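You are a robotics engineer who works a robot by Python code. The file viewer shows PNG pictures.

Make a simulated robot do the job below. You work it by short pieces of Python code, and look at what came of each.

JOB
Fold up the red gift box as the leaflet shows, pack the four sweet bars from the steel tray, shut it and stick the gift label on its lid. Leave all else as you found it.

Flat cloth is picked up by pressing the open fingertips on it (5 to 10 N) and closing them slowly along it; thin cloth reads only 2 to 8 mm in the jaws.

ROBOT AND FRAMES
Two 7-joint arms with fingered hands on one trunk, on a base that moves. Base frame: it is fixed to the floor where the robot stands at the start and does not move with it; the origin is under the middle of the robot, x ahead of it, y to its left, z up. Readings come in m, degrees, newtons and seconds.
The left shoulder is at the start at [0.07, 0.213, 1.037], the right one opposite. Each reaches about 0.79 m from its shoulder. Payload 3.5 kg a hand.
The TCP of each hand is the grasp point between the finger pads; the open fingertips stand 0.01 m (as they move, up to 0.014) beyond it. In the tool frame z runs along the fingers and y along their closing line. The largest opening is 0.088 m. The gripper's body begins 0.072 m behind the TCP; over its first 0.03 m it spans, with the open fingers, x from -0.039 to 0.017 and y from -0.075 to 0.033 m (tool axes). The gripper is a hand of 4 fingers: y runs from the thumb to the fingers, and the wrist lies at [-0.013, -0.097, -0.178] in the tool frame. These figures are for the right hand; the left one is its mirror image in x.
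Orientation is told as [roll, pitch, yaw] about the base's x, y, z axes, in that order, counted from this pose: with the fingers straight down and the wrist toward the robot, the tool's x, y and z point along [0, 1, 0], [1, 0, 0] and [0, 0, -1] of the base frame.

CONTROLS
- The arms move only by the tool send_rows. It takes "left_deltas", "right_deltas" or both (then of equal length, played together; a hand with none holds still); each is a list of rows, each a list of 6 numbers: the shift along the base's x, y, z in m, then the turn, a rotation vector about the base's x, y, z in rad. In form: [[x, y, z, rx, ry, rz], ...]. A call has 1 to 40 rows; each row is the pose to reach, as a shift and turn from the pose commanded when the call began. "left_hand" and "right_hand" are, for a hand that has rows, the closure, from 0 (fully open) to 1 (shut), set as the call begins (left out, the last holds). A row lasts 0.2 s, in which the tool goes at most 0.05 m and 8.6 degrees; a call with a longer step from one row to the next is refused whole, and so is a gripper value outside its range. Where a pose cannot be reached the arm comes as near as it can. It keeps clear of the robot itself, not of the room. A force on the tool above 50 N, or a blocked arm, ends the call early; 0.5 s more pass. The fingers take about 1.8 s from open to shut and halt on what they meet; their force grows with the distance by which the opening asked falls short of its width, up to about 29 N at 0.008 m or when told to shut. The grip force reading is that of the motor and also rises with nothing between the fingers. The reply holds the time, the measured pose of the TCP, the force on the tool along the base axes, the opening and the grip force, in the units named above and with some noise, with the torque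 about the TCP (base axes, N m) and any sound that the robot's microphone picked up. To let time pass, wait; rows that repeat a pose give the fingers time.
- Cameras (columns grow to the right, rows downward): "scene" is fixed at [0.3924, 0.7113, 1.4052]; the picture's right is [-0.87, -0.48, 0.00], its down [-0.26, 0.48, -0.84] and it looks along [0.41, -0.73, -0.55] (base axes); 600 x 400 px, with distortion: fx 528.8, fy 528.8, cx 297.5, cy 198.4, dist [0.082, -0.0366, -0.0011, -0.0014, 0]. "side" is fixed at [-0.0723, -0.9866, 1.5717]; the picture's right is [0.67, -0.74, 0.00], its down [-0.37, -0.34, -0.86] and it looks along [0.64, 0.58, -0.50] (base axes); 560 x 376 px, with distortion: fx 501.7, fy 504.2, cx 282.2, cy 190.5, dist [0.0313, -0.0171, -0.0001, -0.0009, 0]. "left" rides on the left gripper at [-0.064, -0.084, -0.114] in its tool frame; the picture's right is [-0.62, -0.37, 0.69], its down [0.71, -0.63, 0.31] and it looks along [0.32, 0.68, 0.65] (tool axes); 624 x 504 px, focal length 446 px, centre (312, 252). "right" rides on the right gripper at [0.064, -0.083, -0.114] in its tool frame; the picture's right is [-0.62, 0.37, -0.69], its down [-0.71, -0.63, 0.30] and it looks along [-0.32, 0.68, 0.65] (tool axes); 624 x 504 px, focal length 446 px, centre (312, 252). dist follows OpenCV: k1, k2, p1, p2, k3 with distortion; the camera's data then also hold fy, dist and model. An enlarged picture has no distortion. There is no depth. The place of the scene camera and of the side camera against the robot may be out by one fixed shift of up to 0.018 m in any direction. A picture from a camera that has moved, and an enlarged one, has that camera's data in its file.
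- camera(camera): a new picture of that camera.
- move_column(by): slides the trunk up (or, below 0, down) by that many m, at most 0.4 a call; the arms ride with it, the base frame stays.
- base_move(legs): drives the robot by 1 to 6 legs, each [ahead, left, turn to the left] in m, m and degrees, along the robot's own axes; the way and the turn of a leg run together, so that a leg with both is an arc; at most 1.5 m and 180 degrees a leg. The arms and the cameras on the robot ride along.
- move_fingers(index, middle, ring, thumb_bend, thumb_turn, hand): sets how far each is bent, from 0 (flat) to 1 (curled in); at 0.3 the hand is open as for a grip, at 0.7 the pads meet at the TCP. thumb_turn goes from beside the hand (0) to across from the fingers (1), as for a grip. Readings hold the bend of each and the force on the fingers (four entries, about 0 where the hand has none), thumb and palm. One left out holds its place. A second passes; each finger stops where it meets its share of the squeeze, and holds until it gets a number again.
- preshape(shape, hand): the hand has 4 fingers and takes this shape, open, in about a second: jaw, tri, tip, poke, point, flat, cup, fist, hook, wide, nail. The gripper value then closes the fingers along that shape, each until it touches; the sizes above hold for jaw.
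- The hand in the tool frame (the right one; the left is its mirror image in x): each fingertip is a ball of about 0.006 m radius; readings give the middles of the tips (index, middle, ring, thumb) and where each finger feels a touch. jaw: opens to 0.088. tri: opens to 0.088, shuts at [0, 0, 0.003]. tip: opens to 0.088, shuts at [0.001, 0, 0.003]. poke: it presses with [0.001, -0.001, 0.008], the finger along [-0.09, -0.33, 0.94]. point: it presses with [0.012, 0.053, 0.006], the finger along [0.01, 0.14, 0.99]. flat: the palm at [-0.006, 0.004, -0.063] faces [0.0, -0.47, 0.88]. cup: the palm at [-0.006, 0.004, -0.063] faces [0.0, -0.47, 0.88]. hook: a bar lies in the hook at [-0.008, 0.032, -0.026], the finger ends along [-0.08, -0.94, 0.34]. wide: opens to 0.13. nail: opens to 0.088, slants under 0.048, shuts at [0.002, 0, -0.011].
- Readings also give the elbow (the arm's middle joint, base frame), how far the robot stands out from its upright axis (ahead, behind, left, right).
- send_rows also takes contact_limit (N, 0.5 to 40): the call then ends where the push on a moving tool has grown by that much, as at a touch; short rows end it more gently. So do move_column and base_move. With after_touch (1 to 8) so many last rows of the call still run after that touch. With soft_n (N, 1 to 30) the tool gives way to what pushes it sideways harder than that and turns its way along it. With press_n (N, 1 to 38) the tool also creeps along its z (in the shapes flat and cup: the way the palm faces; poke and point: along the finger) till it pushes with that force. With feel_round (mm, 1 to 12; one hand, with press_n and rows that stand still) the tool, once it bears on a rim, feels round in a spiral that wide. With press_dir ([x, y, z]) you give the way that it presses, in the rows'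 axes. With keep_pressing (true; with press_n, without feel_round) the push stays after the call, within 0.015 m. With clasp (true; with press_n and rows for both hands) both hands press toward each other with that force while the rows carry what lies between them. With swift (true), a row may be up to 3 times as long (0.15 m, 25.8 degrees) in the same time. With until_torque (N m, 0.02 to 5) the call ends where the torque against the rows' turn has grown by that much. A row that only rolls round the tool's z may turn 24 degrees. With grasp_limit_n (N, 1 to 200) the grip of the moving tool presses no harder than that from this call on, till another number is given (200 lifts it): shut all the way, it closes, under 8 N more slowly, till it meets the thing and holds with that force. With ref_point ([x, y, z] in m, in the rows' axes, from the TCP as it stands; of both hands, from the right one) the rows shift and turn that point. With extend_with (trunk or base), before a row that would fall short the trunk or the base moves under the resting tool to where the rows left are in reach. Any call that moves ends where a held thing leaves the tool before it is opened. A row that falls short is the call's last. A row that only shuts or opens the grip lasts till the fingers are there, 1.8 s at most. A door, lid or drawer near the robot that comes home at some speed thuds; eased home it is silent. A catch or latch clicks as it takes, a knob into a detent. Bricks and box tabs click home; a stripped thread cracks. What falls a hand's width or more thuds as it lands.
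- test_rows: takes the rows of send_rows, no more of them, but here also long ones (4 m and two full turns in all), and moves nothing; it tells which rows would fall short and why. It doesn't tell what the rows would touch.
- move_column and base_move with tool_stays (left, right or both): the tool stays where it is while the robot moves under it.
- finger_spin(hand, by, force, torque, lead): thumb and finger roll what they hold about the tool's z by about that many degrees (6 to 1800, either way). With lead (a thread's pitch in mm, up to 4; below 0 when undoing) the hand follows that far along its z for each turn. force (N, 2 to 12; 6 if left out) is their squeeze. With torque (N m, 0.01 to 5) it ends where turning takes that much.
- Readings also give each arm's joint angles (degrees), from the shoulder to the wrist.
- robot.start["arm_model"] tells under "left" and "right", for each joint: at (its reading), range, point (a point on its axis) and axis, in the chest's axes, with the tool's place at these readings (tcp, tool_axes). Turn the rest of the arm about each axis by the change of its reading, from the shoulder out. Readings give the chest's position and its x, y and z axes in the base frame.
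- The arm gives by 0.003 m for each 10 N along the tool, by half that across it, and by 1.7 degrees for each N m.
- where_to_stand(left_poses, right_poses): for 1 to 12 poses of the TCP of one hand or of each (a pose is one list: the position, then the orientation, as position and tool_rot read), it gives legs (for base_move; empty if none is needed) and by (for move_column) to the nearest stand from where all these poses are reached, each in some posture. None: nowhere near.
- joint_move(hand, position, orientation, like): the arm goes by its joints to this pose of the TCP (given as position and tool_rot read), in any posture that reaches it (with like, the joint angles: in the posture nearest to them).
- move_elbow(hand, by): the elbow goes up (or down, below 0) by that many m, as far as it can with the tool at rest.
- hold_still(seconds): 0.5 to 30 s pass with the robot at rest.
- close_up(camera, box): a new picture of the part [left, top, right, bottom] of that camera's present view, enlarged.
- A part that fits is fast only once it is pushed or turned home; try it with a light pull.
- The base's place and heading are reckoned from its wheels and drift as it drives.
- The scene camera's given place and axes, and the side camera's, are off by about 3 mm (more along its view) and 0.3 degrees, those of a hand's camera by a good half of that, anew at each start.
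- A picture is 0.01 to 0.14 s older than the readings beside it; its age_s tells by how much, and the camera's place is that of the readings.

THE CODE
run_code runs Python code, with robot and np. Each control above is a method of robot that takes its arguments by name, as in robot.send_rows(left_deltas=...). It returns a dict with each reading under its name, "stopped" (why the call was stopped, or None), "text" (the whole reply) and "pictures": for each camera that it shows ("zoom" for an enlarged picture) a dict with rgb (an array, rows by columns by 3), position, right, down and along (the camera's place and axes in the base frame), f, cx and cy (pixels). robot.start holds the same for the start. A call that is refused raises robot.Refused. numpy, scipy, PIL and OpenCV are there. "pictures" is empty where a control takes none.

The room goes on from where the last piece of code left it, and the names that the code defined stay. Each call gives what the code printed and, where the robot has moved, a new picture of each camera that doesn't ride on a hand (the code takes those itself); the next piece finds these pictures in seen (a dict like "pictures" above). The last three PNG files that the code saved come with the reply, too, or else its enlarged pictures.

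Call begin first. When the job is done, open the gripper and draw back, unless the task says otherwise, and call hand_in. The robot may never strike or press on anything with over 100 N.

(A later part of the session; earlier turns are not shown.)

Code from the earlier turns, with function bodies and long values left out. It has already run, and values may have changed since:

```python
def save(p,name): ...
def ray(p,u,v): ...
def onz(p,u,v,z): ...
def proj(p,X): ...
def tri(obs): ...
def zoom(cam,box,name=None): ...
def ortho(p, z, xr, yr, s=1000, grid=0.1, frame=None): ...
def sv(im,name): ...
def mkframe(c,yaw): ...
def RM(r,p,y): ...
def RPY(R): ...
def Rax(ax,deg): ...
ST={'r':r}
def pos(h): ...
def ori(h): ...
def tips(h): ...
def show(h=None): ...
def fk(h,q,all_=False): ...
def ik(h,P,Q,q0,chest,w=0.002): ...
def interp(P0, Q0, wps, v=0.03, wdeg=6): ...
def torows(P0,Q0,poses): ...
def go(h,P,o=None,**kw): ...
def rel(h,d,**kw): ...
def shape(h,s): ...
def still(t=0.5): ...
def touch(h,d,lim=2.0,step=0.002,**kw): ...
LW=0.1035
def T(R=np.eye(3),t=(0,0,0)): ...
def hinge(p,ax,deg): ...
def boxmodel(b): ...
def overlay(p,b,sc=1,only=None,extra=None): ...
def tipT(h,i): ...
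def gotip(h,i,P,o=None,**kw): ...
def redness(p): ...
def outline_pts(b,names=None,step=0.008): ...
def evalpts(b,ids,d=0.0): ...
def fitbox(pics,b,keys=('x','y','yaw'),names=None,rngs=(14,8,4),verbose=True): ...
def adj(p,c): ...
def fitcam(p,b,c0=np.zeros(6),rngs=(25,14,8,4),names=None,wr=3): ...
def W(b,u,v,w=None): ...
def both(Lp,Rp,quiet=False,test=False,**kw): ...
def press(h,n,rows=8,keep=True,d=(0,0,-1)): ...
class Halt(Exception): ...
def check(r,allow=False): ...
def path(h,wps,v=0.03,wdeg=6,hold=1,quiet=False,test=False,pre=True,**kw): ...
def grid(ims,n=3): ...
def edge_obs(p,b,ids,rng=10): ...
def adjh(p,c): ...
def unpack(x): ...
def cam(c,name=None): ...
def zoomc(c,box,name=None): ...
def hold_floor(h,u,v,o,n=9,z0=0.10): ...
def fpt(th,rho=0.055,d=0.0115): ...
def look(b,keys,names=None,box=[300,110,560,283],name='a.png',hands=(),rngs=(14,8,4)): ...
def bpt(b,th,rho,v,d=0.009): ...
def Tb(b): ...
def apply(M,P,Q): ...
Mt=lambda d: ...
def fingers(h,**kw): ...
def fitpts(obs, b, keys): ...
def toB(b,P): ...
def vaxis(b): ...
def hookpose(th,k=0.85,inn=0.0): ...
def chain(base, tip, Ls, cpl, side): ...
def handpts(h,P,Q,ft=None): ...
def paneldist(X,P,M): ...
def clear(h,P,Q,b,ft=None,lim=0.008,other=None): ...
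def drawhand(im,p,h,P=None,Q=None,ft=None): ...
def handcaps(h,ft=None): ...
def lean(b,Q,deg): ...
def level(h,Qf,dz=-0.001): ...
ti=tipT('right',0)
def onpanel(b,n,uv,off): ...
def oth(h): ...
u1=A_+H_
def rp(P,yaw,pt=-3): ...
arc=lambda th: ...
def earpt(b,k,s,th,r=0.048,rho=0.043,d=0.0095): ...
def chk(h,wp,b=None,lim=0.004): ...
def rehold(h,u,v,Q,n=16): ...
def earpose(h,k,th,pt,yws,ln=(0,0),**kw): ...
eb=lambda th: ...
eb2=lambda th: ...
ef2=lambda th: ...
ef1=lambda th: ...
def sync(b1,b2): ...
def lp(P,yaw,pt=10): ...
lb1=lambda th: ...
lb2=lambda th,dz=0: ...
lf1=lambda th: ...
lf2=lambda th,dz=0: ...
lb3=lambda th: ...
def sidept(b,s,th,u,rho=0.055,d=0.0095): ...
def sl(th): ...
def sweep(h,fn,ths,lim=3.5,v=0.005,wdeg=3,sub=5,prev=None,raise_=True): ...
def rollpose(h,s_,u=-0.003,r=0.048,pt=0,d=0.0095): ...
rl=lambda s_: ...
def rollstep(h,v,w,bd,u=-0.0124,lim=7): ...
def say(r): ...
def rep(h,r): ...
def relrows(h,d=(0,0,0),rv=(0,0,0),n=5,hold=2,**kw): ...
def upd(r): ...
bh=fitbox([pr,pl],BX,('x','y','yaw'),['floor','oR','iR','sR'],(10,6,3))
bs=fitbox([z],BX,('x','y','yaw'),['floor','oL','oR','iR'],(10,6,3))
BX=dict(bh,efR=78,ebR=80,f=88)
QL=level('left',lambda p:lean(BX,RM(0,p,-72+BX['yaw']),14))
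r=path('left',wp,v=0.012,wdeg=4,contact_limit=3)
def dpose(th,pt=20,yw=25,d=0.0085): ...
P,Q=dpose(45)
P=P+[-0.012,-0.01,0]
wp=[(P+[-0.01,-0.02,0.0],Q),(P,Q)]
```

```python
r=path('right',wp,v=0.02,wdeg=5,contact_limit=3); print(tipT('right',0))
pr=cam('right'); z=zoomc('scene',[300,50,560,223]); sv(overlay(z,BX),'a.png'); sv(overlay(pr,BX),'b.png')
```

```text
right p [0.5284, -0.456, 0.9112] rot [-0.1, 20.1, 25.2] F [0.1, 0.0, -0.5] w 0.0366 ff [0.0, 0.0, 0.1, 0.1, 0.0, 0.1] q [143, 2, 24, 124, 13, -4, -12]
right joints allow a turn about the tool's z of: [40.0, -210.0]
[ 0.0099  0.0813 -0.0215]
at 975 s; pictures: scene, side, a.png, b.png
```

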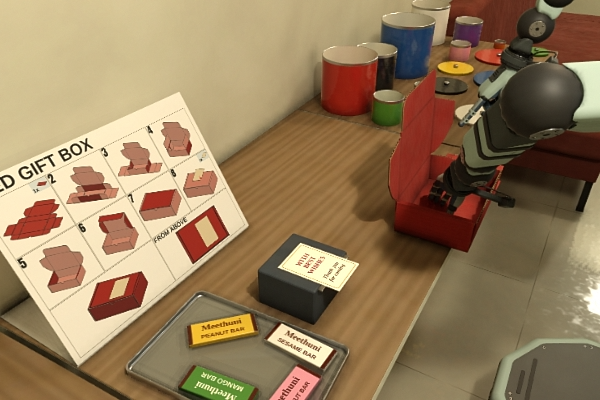

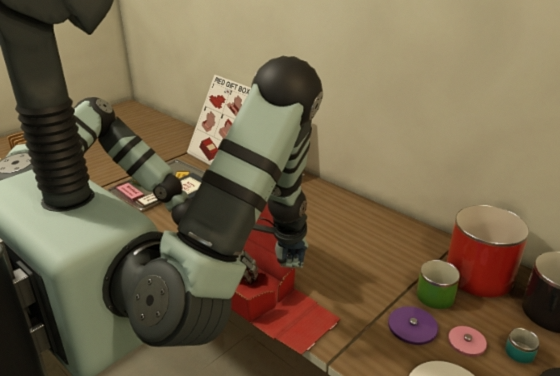

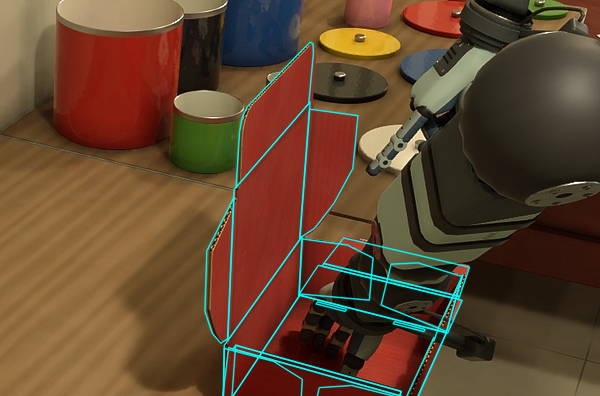

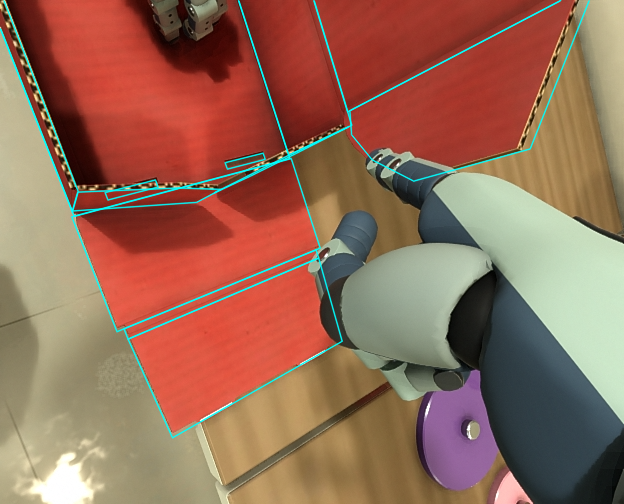

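```python
def dpose(th,pt=20,yw=25,d=0.0085):
    bb=dict(BX,dR=th); P=onpanel(bb,'dR',(u1+0.078,-LW-0.046),d); Q=RM(0,pt,yw); return P-Q@ti,Q
sweep('right',dpose,[45,35,25,15,5,-5,-15],lim=2.5,v=0.004)
z=zoomc('scene',[300,50,560,223]); a=overlay(z,dict(BX,dR=-12))
path('right',[dpose(10),dpose(30)],v=0.01,quiet=True)
z=zoomc('scene',[300,50,560,223]); pr=cam('right')
b1=fitbox([z,pr],dict(BX,dR=5),('dR',),['dR'],(14,8,4))
sv(np.hstack([a,overlay(z,b1)]),'a.png'); sv(overlay(pr,b1),'b.png')
```

```text
45:0.1 35:0.0 25:0.5 15:0.3 5:0.4 -5:1.1 -15:0.9
fit {'dR': 4.0056} n [19, 12] med 1.18
at 989 s; pictures: scene, side, a.png, b.png
```

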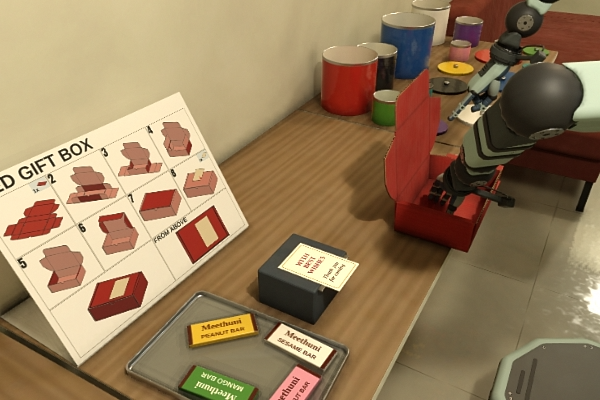

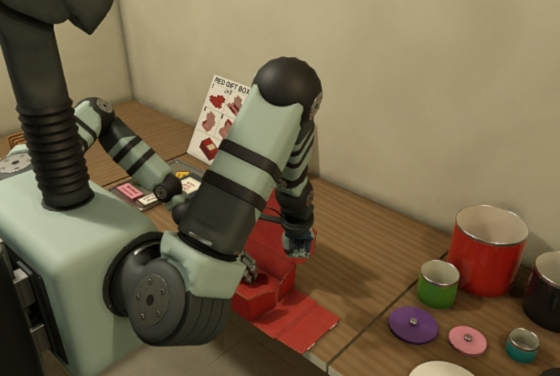

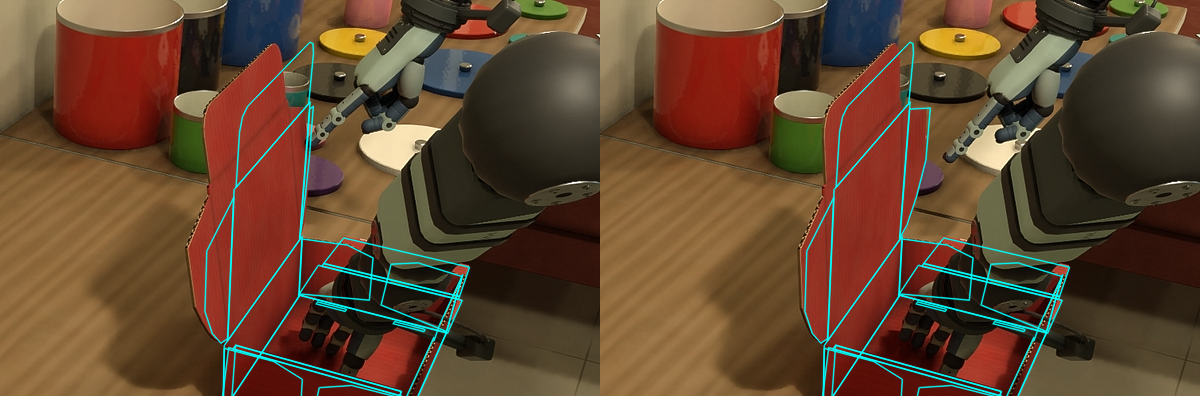

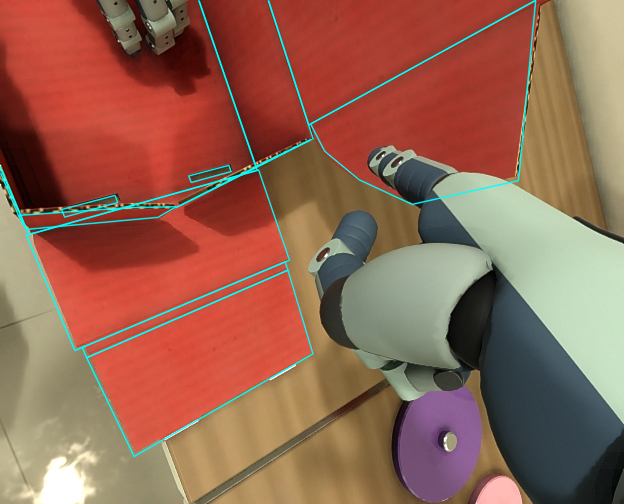

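```python
b1=fitbox([z,pr],dict(BX,dR=9,lid=-2),('lid','dR'),['dR','lid','dL','t'],(10,6,3))
sv(overlay(z,b1),'a.png')
m=boxmodel(b1); print(np.round([toB(BX,p) for p in m['dR'][0]],3))
BX=b1
```

```text
fit {'lid': -2.3057, 'dR': 7.6303} n [60, 6] med 0.6
[[ 0.08  -0.104  0.074]
 [ 0.078 -0.121  0.08 ]
 [ 0.078 -0.143  0.102]
 [ 0.08  -0.162  0.134]
 [ 0.087 -0.162  0.189]
 [ 0.097 -0.103  0.207]]
at 989 s; pictures: a.png
```

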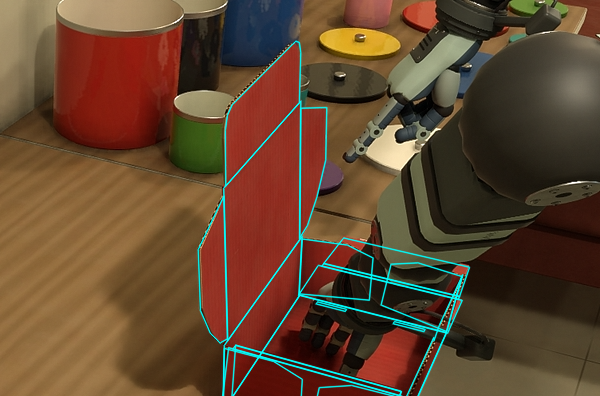

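```python
wp=[rp(W(BX,-0.03,-0.21,0.11),25,15),rp(W(BX,-0.10,-0.20,0.05),30,10),rp(W(BX,-0.10,-0.175,-0.02),30,10),rp(W(BX,-0.061,-0.169,-0.022),30,10)]
chk('right',wp,lim=0.008); path('right',wp,test=True)
def spose(th):
    u=np.interp(th,[0,20,60,80],[-0.061,-0.058,-0.035,-0.03]); yw=np.interp(th,[0,15,60,80],[30,35,62,70])
    return rp(sidept(BX,'R',th,u),yw,10)
for th in (-10,0,10,20,30,40,50,60,70,80,88):
    P,Q=spose(th); print(th,np.round(P,3),clear('right',P,Q,dict(BX,oR=max(th,0)),lim=0.008,other=oth('left')))
```

```text
[ 0.432 -0.49   0.732] index-oR:5 indextip-oR:8
[ 0.442 -0.488  0.732] index-oR:-1 index-sR:2 index-iR:5 indextip-oR:7
right hand would fall short: row 6, 7, 8, 9, 10 (row 6: joint 4 at its end (1 is at the shoulder); short by 0.005 m and 0.0 degrees; another posture of the arm reaches the last pose; with extend_with the robot looks for a place from which the rows are in reach)
-10 [ 0.442 -0.486  0.738] index-oR:-5 index-sR:1 indextip-oR:1 index-iR:6 indextip-sR:7
0 [ 0.442 -0.489  0.747] index-oR:-8 indextip-oR:-7 index-sR:-1 indextip-sR:1 index-iR:5 indextip-iR:8
10 [ 0.446 -0.493  0.757] index-oR:-8 indextip-oR:-7 index-sR:-4 indextip-sR:-1 index-iR:1 indextip-iR:6
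20 [ 0.452 -0.498  0.767] index-oR:-8 index-sR:-7 indextip-oR:-5 index-iR:-4 indextip-sR:-2 indextip-iR:4 ring-iR:4 palm-iR:5
30 [ 0.464 -0.501  0.776] palm-iR:-13 index-iR:-9 index-sR:-7 ring-iR:-7 index-oR:-5 indextip-oR:-3 middle-iR:-3 indextip-sR:-2 indextip-iR:4
40 [ 0.477 -0.502  0.785] palm-iR:-9 index-iR:-5 index-sR:-2 index-oR:-2 middle-iR:-1 indextip-oR:-1 indextip-sR:0 indextip-iR:4 ring-iR:7
50 [ 0.491 -0.501  0.793] indextip-oR:0 palm-iR:1 index-oR:1 index-sR:1 index-iR:2 indextip-sR:2 indextip-iR:5
60 [ 0.505 -0.498  0.8  ] indextip-oR:0 index-oR:3 index-sR:4 indextip-sR:5 index-iR:6 indextip-iR:7
70 [ 0.513 -0.492  0.805] indextip-oR:0 index-oR:6 index-sR:6 indextip-sR:6
80 [ 0.521 -0.484  0.809] indextip-oR:0 indextip-efR:2 index-oR:8 indextip-sR:8
88 [ 0.521 -0.477  0.811] indextip-efR:-5 indextip-oR:0 index-efR:5
at 991 s; pictures: scene, side
```

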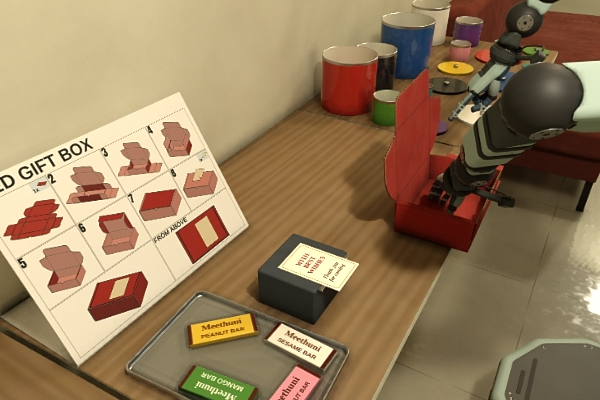

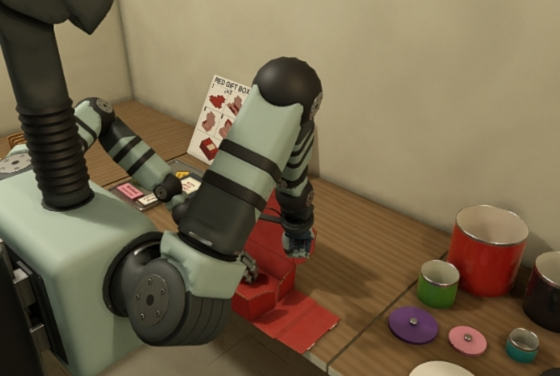

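```python
import types
fs=[(k,v) for k,v in globals().items() if isinstance(v,types.FunctionType)]
print([ (k,v.__code__.co_filename) for k,v in fs][-40:])
import linecache
ks=[k for k in linecache.cache if 'piece' in k or 'code' in k or '<' in k]
print(ks[-30:])
```

```text
[('handcaps', 'code59'), ('handpts', 'code58'), ('paneldist', 'code58'), ('clear', 'code58'), ('drawhand', 'code58'), ('_hc', 'code58'), ('lean', 'code59'), ('level', 'code60'), ('rp', 'code68'), ('arc', 'code68'), ('onpanel', 'code65'), ('oth', 'code65'), ('earpt', 'code69'), ('earpose', 'code74'), ('chk', 'code70'), ('eb', 'code74'), ('rehold', 'code74'), ('sweep', 'code88'), ('eb2', 'code77'), ('ef1', 'code79'), ('ef2', 'code78'), ('sync', 'code82'), ('lp', 'code82'), ('lb1', 'code82'), ('lb2', 'code82'), ('lf1', 'code82'), ('lf2', 'code82'), ('fn', 'code82'), ('lb3', 'code83'), ('lf3', 'code84'), ('sidept', 'code85'), ('sl', 'code85'), ('rollpose', 'code91'), ('rl', 'code92'), ('rollstep', 'code95'), ('say', 'code97'), ('rep', 'code99'), ('relrows', 'code99'), ('dpose', 'code115'), ('spose', 'code117')]
['code89', 'code90', 'code91', 'code92', 'code93', 'code94', 'code95', 'code96', 'code97', 'code98', 'code99', 'code100', 'code101', 'code102', 'code103', 'code104', 'code105', 'code106', 'code107', 'code108', 'code109', 'code110', 'code111', 'code112', 'code113', 'code114', 'code115', 'code116', 'code117', 'code118']
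at 991 s; pictures: none, as the robot has not moved
```

```python
def sr(th,pt=0): return rp(sidept(BX,'R',th,np.interp(th,[0,35,70],[-0.061,-0.058,-0.03])),np.interp(th,[0,30,80],[30,35,70]),pt)
for pt in (3,0,-4):
    wp=[rp(W(BX,-0.03,-0.24,0.08),40,12),rp(W(BX,-0.10,-0.21,0.035),45,5),rp(W(BX,-0.10,-0.175,-0.02),30,pt),rp(W(BX,-0.061,-0.169,-0.022),30,pt)]
    print('pt',pt); chk('right',wp)
    for th in (0,15,30,50,70,85): print(th,clear('right',*sr(th,pt),dict(BX,oR=th),other=oth('left')))
    path('right',wp+[sr(t,pt) for t in (0,30,60,85)],test=True)
```

```text
pt 3
[ 0.443 -0.488  0.722] index-oR:2
0 index-oR:-8 indextip-oR:-7 index-sR:-2 indextip-sR:1 index-iR:4 indextip-iR:7
15 index-oR:-8 indextip-oR:-5 index-sR:-5 indextip-sR:-1 index-iR:0 indextip-iR:6
30 index-oR:-5 index-sR:-4 indextip-oR:-2 index-iR:-2 indextip-sR:0 indextip-iR:5 palm-iR:6
50 indextip-oR:0 index-oR:2 index-sR:2 indextip-sR:3 index-iR:3 indextip-iR:7
70 indextip-oR:0 index-oR:7 index-sR:7 indextip-sR:7
85 indextip-efR:-3 indextip-oR:0
every row is in reach
pt 0
[ 0.444 -0.487  0.718] index-oR:3
0 index-oR:-8 indextip-oR:-6 index-sR:-2 indextip-sR:1 index-iR:4 indextip-iR:7
15 index-oR:-8 index-sR:-4 indextip-oR:-4 indextip-sR:0 index-iR:0 indextip-iR:6
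30 index-oR:-4 index-sR:-3 indextip-oR:-2 index-iR:-1 indextip-sR:0 indextip-iR:5
50 indextip-oR:0 index-oR:2 index-sR:3 indextip-sR:4 index-iR:5 indextip-iR:7
70 indextip-oR:0 index-oR:7 indextip-sR:8 index-sR:8
85 indextip-efR:-3 indextip-oR:0
every row is in reach
pt -4
0 index-oR:-8 indextip-oR:-5 index-sR:-2 indextip-sR:1 index-iR:4 indextip-iR:7
15 index-oR:-6 index-sR:-3 indextip-oR:-3 indextip-sR:0 index-iR:1 indextip-iR:6
30 index-oR:-2 index-sR:-2 indextip-oR:-1 index-iR:0 indextip-sR:1 indextip-iR:6
50 indextip-oR:0 index-oR:3 index-sR:4 indextip-sR:5 index-iR:6
70 indextip-oR:0 index-oR:8
85 indextip-efR:-3 indextip-oR:0
every row is in reach
at 994 s; pictures: scene, side
```

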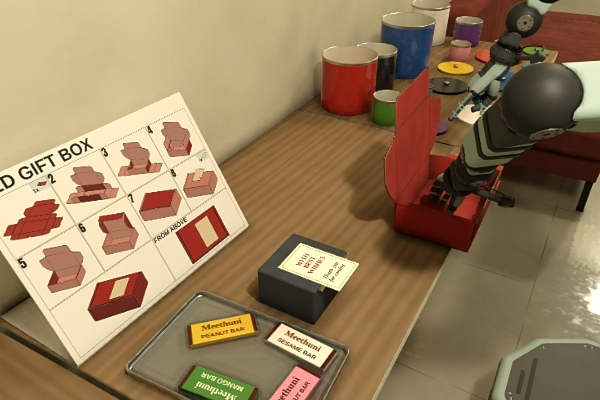

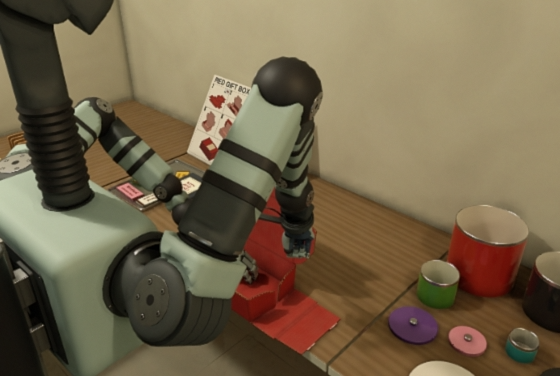

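```python
pt=-3
wp=[rp(W(BX,-0.03,-0.24,0.08),40,12),rp(W(BX,-0.10,-0.21,0.035),45,5),rp(W(BX,-0.10,-0.175,-0.02),30,pt),rp(W(BX,-0.061,-0.169,-0.022),30,pt)]
r=path('right',wp,v=0.015,contact_limit=3)
if not r['stopped']:
    f=lambda th: sr(th,-3)
    th=sweep('right',f,(-8,0,8,16,24,32,42),lim=6,prev=-14,raise_=False)
    show()
    look(dict(BX,oR=th+5),(),name='a.png',hands=('left','right'),box=[340,110,540,290])
```

```text
right p [0.4452, -0.4858, 0.7125] rot [0.0, -3.1, 30.3] F [-0.1, -0.2, -0.3] w 0.036 ff [0.0, 0.1, 0.0, 0.1, 0.0, 0.1] q [78, 38, 25, 127, -37, 53, -103]
right joints allow a turn about the tool's z of: [20.0, -160.0]
-8:2.5 0:2.7 8:1.0 16:2.1 24:2.2 32:2.1 42:2.0
left p [0.5773, -0.2454, 0.771] rot [13.6, -1.3, -71.8] F [0.7, 0.5, 17.0] w 0.0762 ff [10.7, 0.1, 0.1, 0.1, 6.3, 0.1] q [97, 42, 41, 112, 5, 13, -111]
right p [0.4669, -0.4929, 0.7663] rot [0.4, -2.6, 43.2] F [0.1, -1.8, -0.8] w 0.0352 ff [2.0, 0.0, 0.1, 0.1, 0.0, 0.0] q [100, 42, 20, 132, -16, 38, -93]
right joints allow a turn about the tool's z of: [30.0, -150.0]
at 1022 s; pictures: scene, side, a.png, b.png
```

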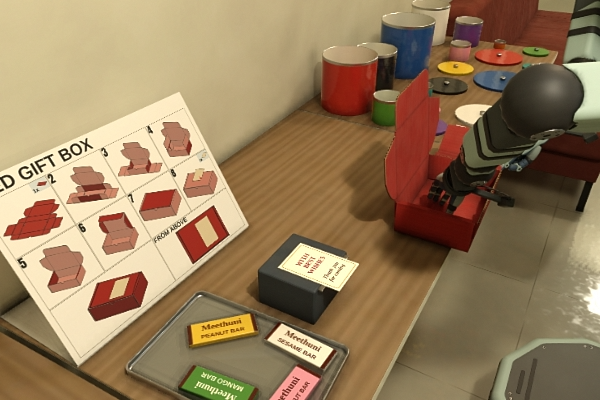

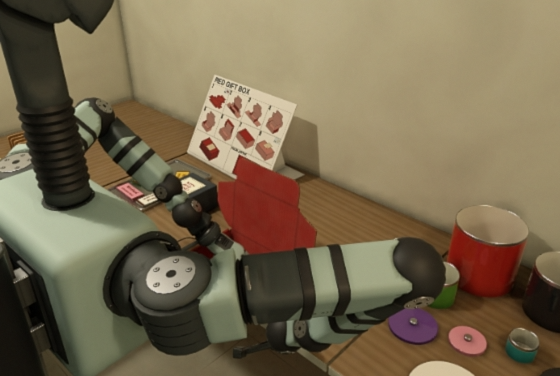

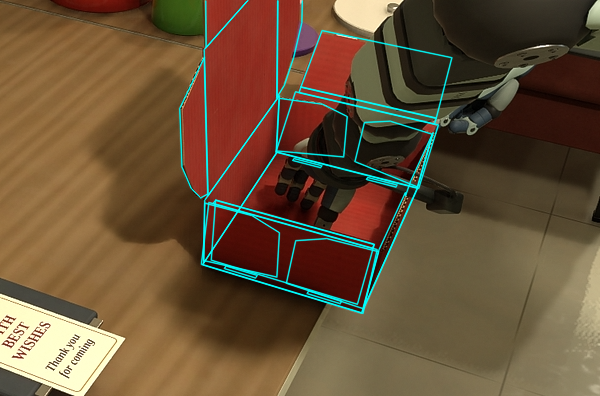

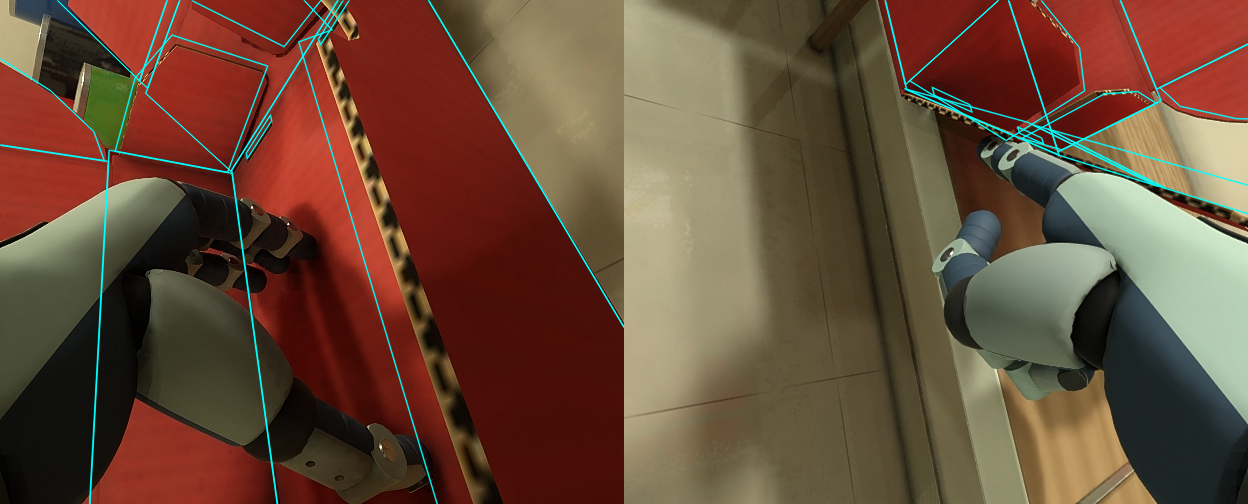

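```python
print(ST['r']['right_elbow'])
th=sweep('right',f,(50,58,65,72,78,83,87),lim=4,prev=42,raise_=False)
show(); print(ST['r']['right_elbow'])
look(dict(BX,oR=85),(),name='a.png',hands=('left','right'),box=[340,110,540,290])
```

```text
[0.4243, -0.764, 1.1607]
50:1.1 58:1.6 65:1.1 72:1.9 78:1.8 83:1.7 87:1.1
left p [0.5769, -0.2452, 0.7709] rot [13.6, -1.4, -71.8] F [0.4, -0.7, 17.9] w 0.0756 ff [10.6, 0.0, 0.0, 0.0, 6.1, 0.0] q [97, 42, 41, 112, 5, 14, -111]
right p [0.5218, -0.4749, 0.7931] rot [-0.1, -3.1, 70.2] F [-1.0, -0.7, -0.1] w 0.0407 ff [1.1, 0.0, 0.0, 0.0, 0.0, 0.0] q [111, 34, 21, 119, -9, 5, -95]
right joints allow a turn about the tool's z of: [50.0, -130.0]
[0.4413, -0.7307, 1.2083]
at 1034 s; pictures: scene, side, a.png, b.png
```

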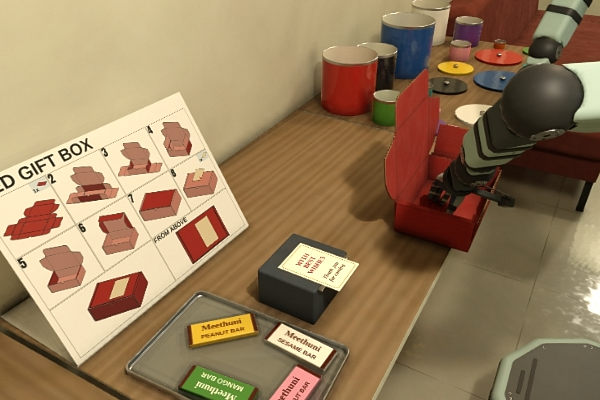

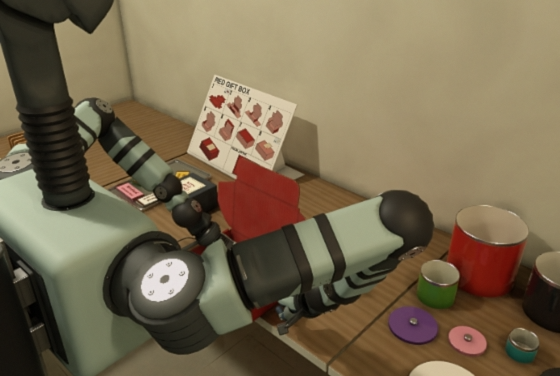

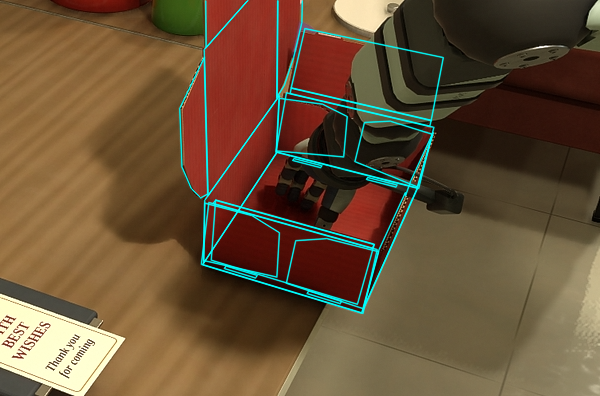

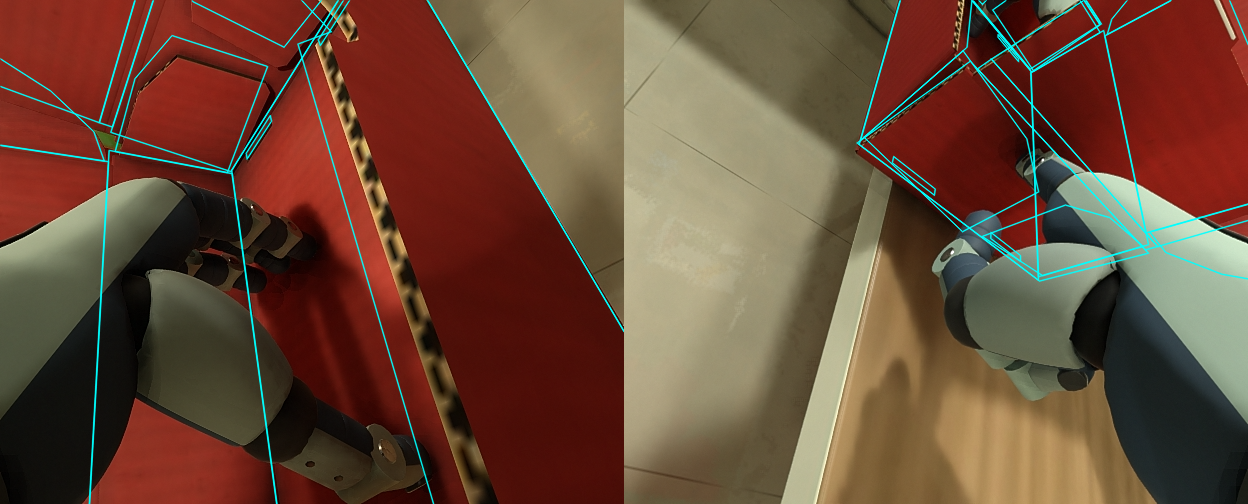

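```python
th=sweep('right',f,(90,93,96,99),lim=3.5,prev=87,raise_=False)
show(); print(toB(BX,tips('right')[0]))
pr=cam('right'); za=zoomc('right',[200,0,480,226]); sv(overlay(za,dict(BX,oR=88),only=['oR','iR','f','floor']),'a.png')
z=zoomc('scene',[390,110,510,230]); sv(np.hstack([z['rgb'],overlay(z,dict(BX,oR=88),only=['oR','iR','b','floor'])]),'b.png')
```

```text
90:6.9 LIMIT True
left p [0.5777, -0.2437, 0.7715] rot [13.6, -1.3, -71.8] F [-0.2, -0.6, 16.6] w 0.0755 ff [10.0, 0.1, 0.0, 0.1, 7.0, 0.1] q [97, 42, 41, 112, 5, 14, -111]
right p [0.5219, -0.4726, 0.7958] rot [0.2, -4.9, 70.2] F [1.3, -1.5, 3.9] w 0.0391 ff [6.9, 0.0, 0.1, 0.0, 0.0, 0.1] q [110, 35, 21, 119, -11, 4, -96]
STOPPED stopped in row 2 (right hand): the force on the tool changed by as much as was asked; the commanded pose now lies on the row's line, as far along as the tool got
right joints allow a turn about the tool's z of: [50.0, -130.0] | stopped in row 2 (right hand): the force on the tool changed by as much as was asked; the commanded pose now lies on the row's line, as far along as the tool got
[-0.025  -0.1239  0.0693]
at 1037 s; pictures: scene, side, a.png, b.png
```

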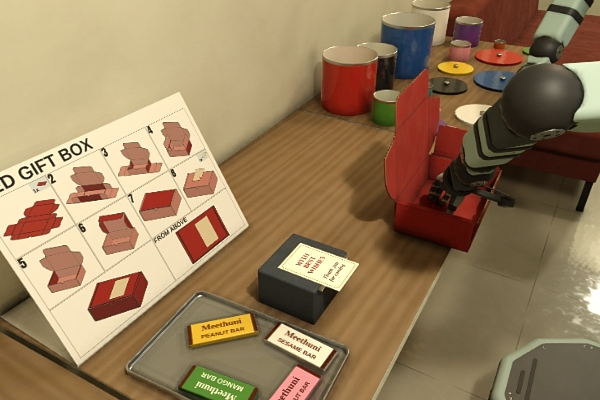

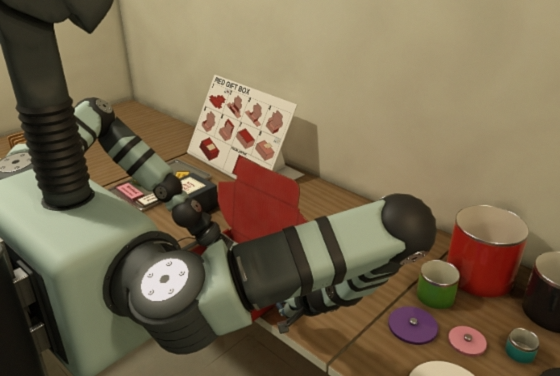

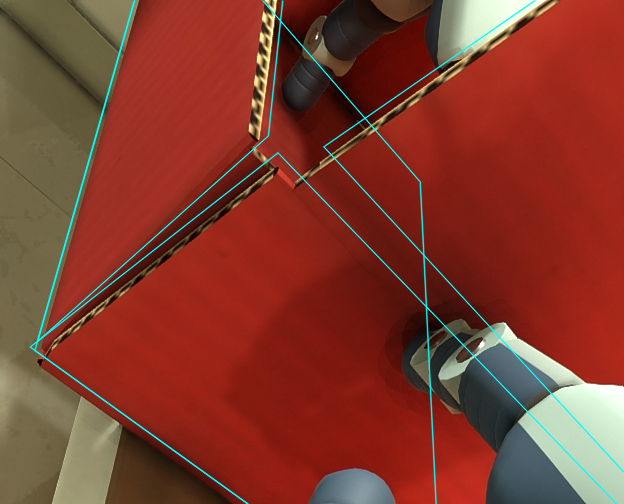

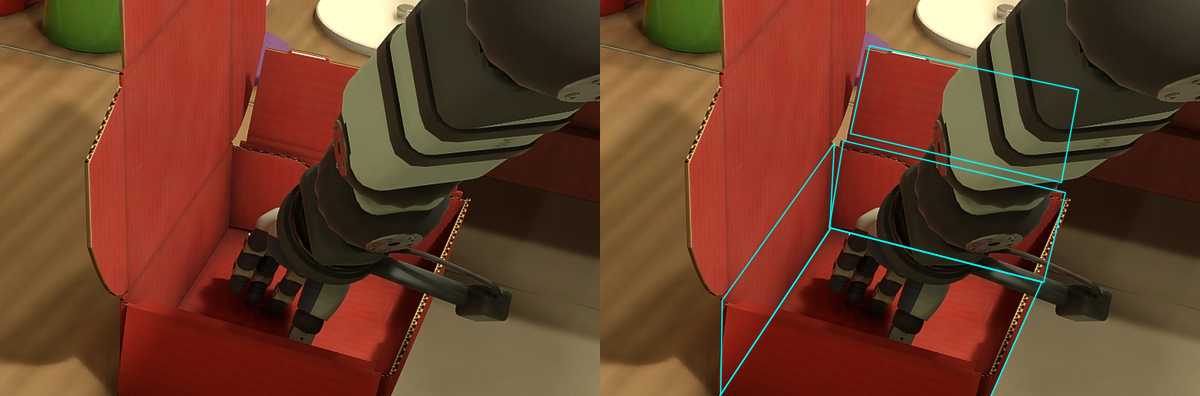

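```python
rel('right',(0,-0.05,0.0),v=0.008,quiet=True)
go('right',W(BX,-0.03,-0.29,0.12),(0,0,85),quiet=True)
shape('right','jaw'); upd(robot.send_rows(right_deltas=[[0]*6]*2,right_hand=0))
fingers('right',index=0,middle=0,ring=0,thumb_bend=0.68); still(1.5); print(ST['r']['right_bend'],ST['r']['right_fingertips'])
z=zoomc('scene',[340,110,540,290]); pr=cam('right')
b1=fitbox([z,pr],dict(BX,oR=63),('oR',),['oR','iR'],(14,8,4))
b2=fitbox([pr],b1,('x','y','yaw','oR'),['oR','iR','floor'],(8,4))
b3=fitbox([z],b1,('x','y','yaw'),['oL','floor','lid'],(8,4))
sv(overlay(z,b3),'a.png'); sv(overlay(pr,b2),'b.png')
```

```text
[0.0, 0.0, 0.0, 0.76, 0.84] [[0.0097, 0.0799, -0.0216], [-0.0093, 0.089, -0.0169], [-0.0269, 0.0817, -0.0205], [0.0033, -0.0088, 0.0021]]
fit {'oR': 63.7624} n [14, 6] med 0.4
fit {'x': 0.5726, 'y': -0.2687, 'yaw': 0.5451, 'oR': 63.695} n [26] med 0.21
fit {'x': 0.5712, 'y': -0.2696, 'yaw': -0.9277} n [31] med 0.32
at 1048 s; pictures: scene, side, a.png, b.png
```

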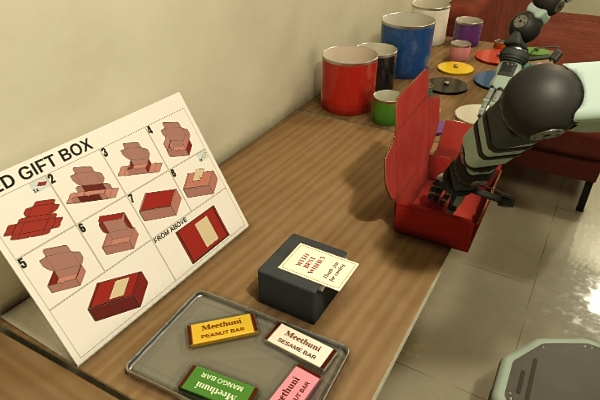

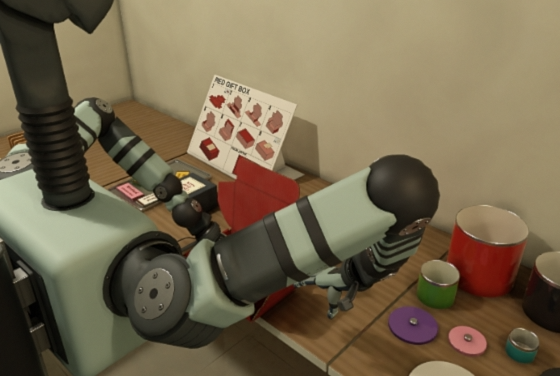

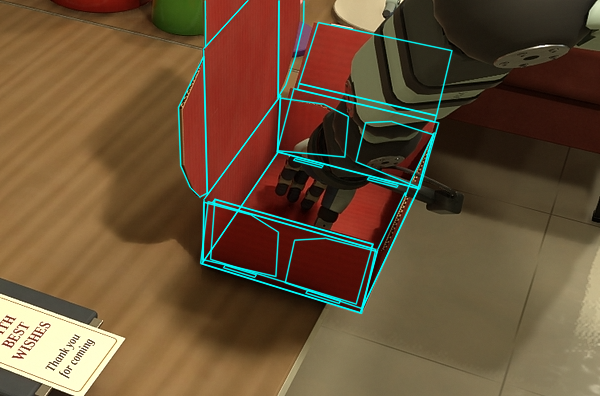

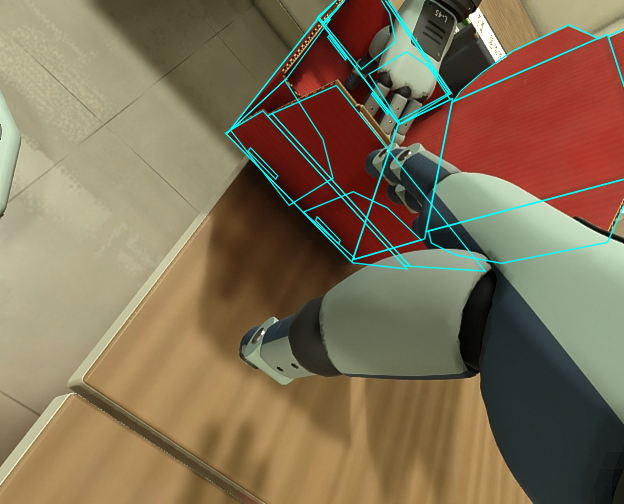

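```python
BX=dict(BX,oR=64,x=0.5715,y=-0.2692,yaw=-0.4)
fingers('right',thumb_bend=0.68,thumb_turn=1.0); still(1.5); print(ST['r']['right_bend'],ST['r']['right_fingertips'])
for s_ in (-35,-27,-10,0,30,60,90,105,115):
    P,Q,bb=rollpose('right',s_); print(s_,toB(BX,P),clear('right',P,Q,bb,other=oth('left')))
rr=lambda s_: rollpose('right',s_,r=np.interp(s_,[40,80],[0.054,0.048]))[:2]
print(toB(BX,pos('right')))
path('right',[(pos('right')+[0,-0.005,0],None)]+[rr(s_) for s_ in (-36,0,30,60,90,115)],test=True)
```

```text
[0.0, 0.0, 0.0, 0.71, 1.0] [[0.0097, 0.0799, -0.0216], [-0.0093, 0.089, -0.0169], [-0.0269, 0.0817, -0.0205], [-0.0003, -0.0098, 0.0015]]
-35 [-0.0124 -0.2828  0.0822] middletip-iR:1 middle-iR:4 ringtip-iR:5 indextip-iR:5 ring-iR:7 index-iR:7
-27 [-0.0124 -0.2687  0.0923] middletip-iR:1 ringtip-iR:6 middle-iR:6 indextip-iR:7
-10 [-0.0124 -0.2348  0.1066] middletip-iR:1 ringtip-iR:7
0 [-0.0124 -0.2134  0.1101] middletip-iR:1
30 [-0.0124 -0.1864  0.1082] middletip-iR:1
60 [-0.0124 -0.1638  0.0935] middletip-iR:1 ringtip-iR:8
90 [-0.0124 -0.1513  0.0697] middletip-iR:1 ringtip-iR:4 indextip-iR:5
105 [-0.0124 -0.1499  0.0563] middletip-iR:1 ringtip-iR:2 indextip-iR:3 middle-iR:5
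115 [-0.0124 -0.1509  0.0474] middletip-iR:1 ringtip-iR:1 indextip-iR:1 middle-iR:3 ring-iR:4 index-iR:5 middle-sR:6 ring-sR:7 index-sR:7
[-0.0283 -0.2924  0.1199]
every row is in reach
at 1053 s; pictures: scene, side
```

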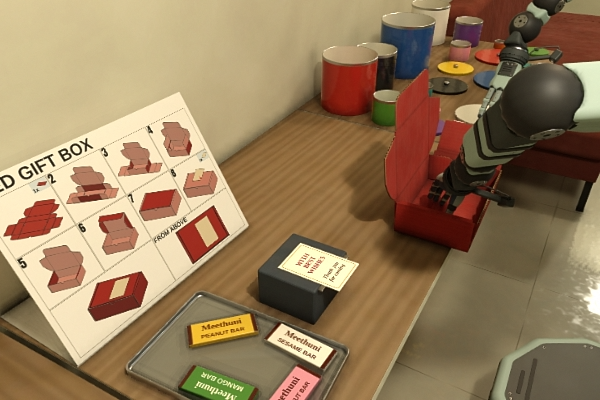

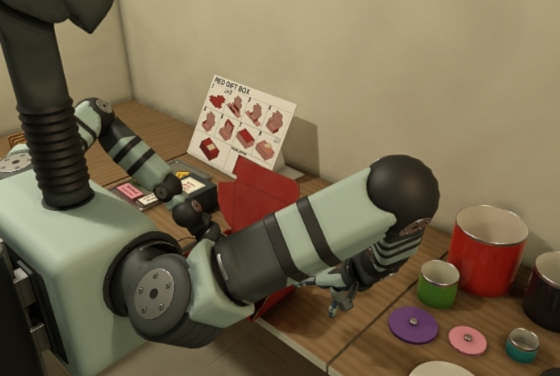

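```python
path('right',[(pos('right')+[0,-0.005,0],None),rr(-36)],v=0.012,quiet=True,contact_limit=3)
th=sweep('right',rr,(-25,-12,0,8,16,26,38,50),lim=6.5,prev=-36,raise_=False)
bb=dict(BX,oR=88,iR=th-5); print(toB(BX,tips('right')[1]))
look(bb,(),name='a.png',hands=('left','right'),box=[380,110,520,250]); show()
```

```text
-25:0.1 -12:0.4 0:0.4 8:0.6 16:1.0 26:4.3 38:3.5 50:0.9
[-0.0114 -0.0818  0.1179]
left p [0.5778, -0.2454, 0.7719] rot [13.4, -1.3, -72.1] F [0.6, -0.5, 16.9] w 0.0749 ff [9.2, 0.1, 0.0, 0.0, 6.9, 0.1] q [97, 42, 41, 112, 5, 13, -111]
right p [0.5556, -0.4393, 0.8612] rot [-0.1, 0.6, 90.3] F [0.2, 0.3, 0.5] w 0.0781 ff [0.0, 0.9, 0.0, 0.0, 0.0, 0.0] q [121, 22, 25, 110, -4, -18, -93]
right joints allow a turn about the tool's z of: [290.0, -100.0]
at 1070 s; pictures: scene, side, a.png, b.png
```

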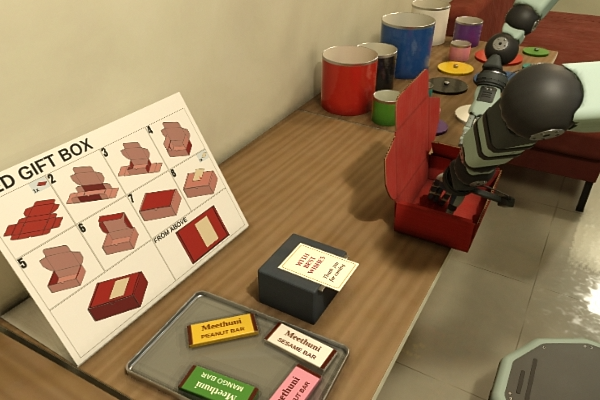

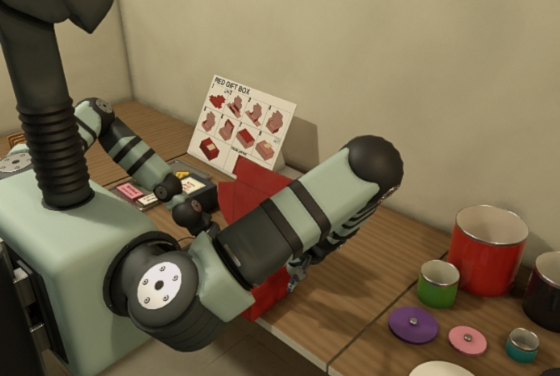

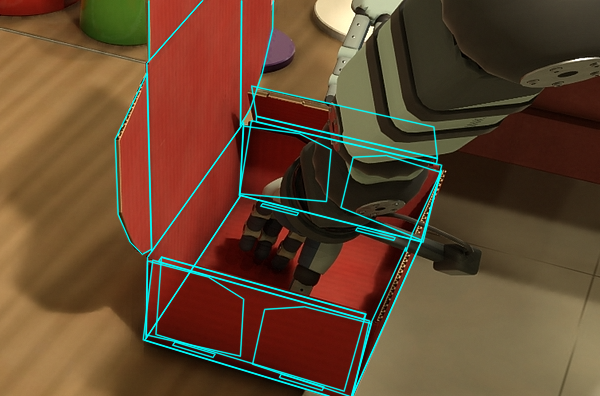

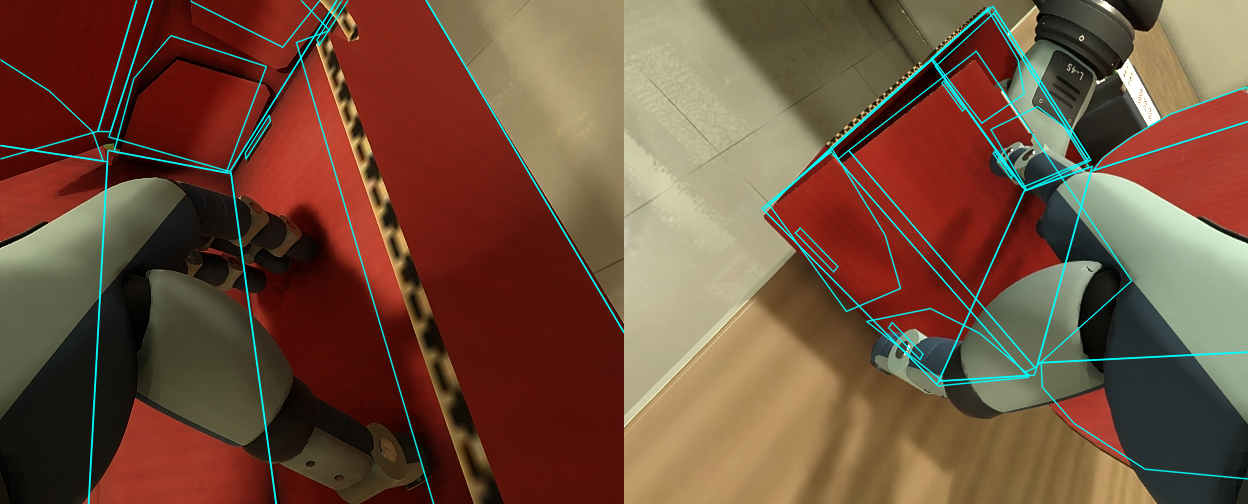

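```python
th=sweep('right',rr,(62,74,86,96,106,115),lim=8,prev=50,raise_=False)
bb=dict(BX,oR=88,iR=th-10); print(toB(BX,tips('right')[1]))
look(bb,(),name='a.png',hands=('left','right'),box=[380,110,520,250]); show()
```

```text
62:2.2 74:2.4 86:2.0 96:2.0 106:2.1 115:1.6
[ 0.0029 -0.0627  0.0613]
left p [0.5781, -0.2459, 0.7727] rot [13.4, -1.3, -72.0] F [0.7, -1.7, 14.8] w 0.0749 ff [9.0, 0.1, 0.1, 0.1, 7.2, 0.1] q [97, 42, 41, 112, 5, 13, -111]
right p [0.5595, -0.4189, 0.8077] rot [0.0, 0.1, 89.6] F [-0.4, 1.4, 1.8] w 0.0877 ff [0.0, 1.2, 1.6, 0.0, 0.0, 0.0] q [111, 19, 27, 104, -5, -14, -95]
right joints allow a turn about the tool's z of: [190.0, -100.0]
at 1080 s; pictures: scene, side, a.png, b.png
```

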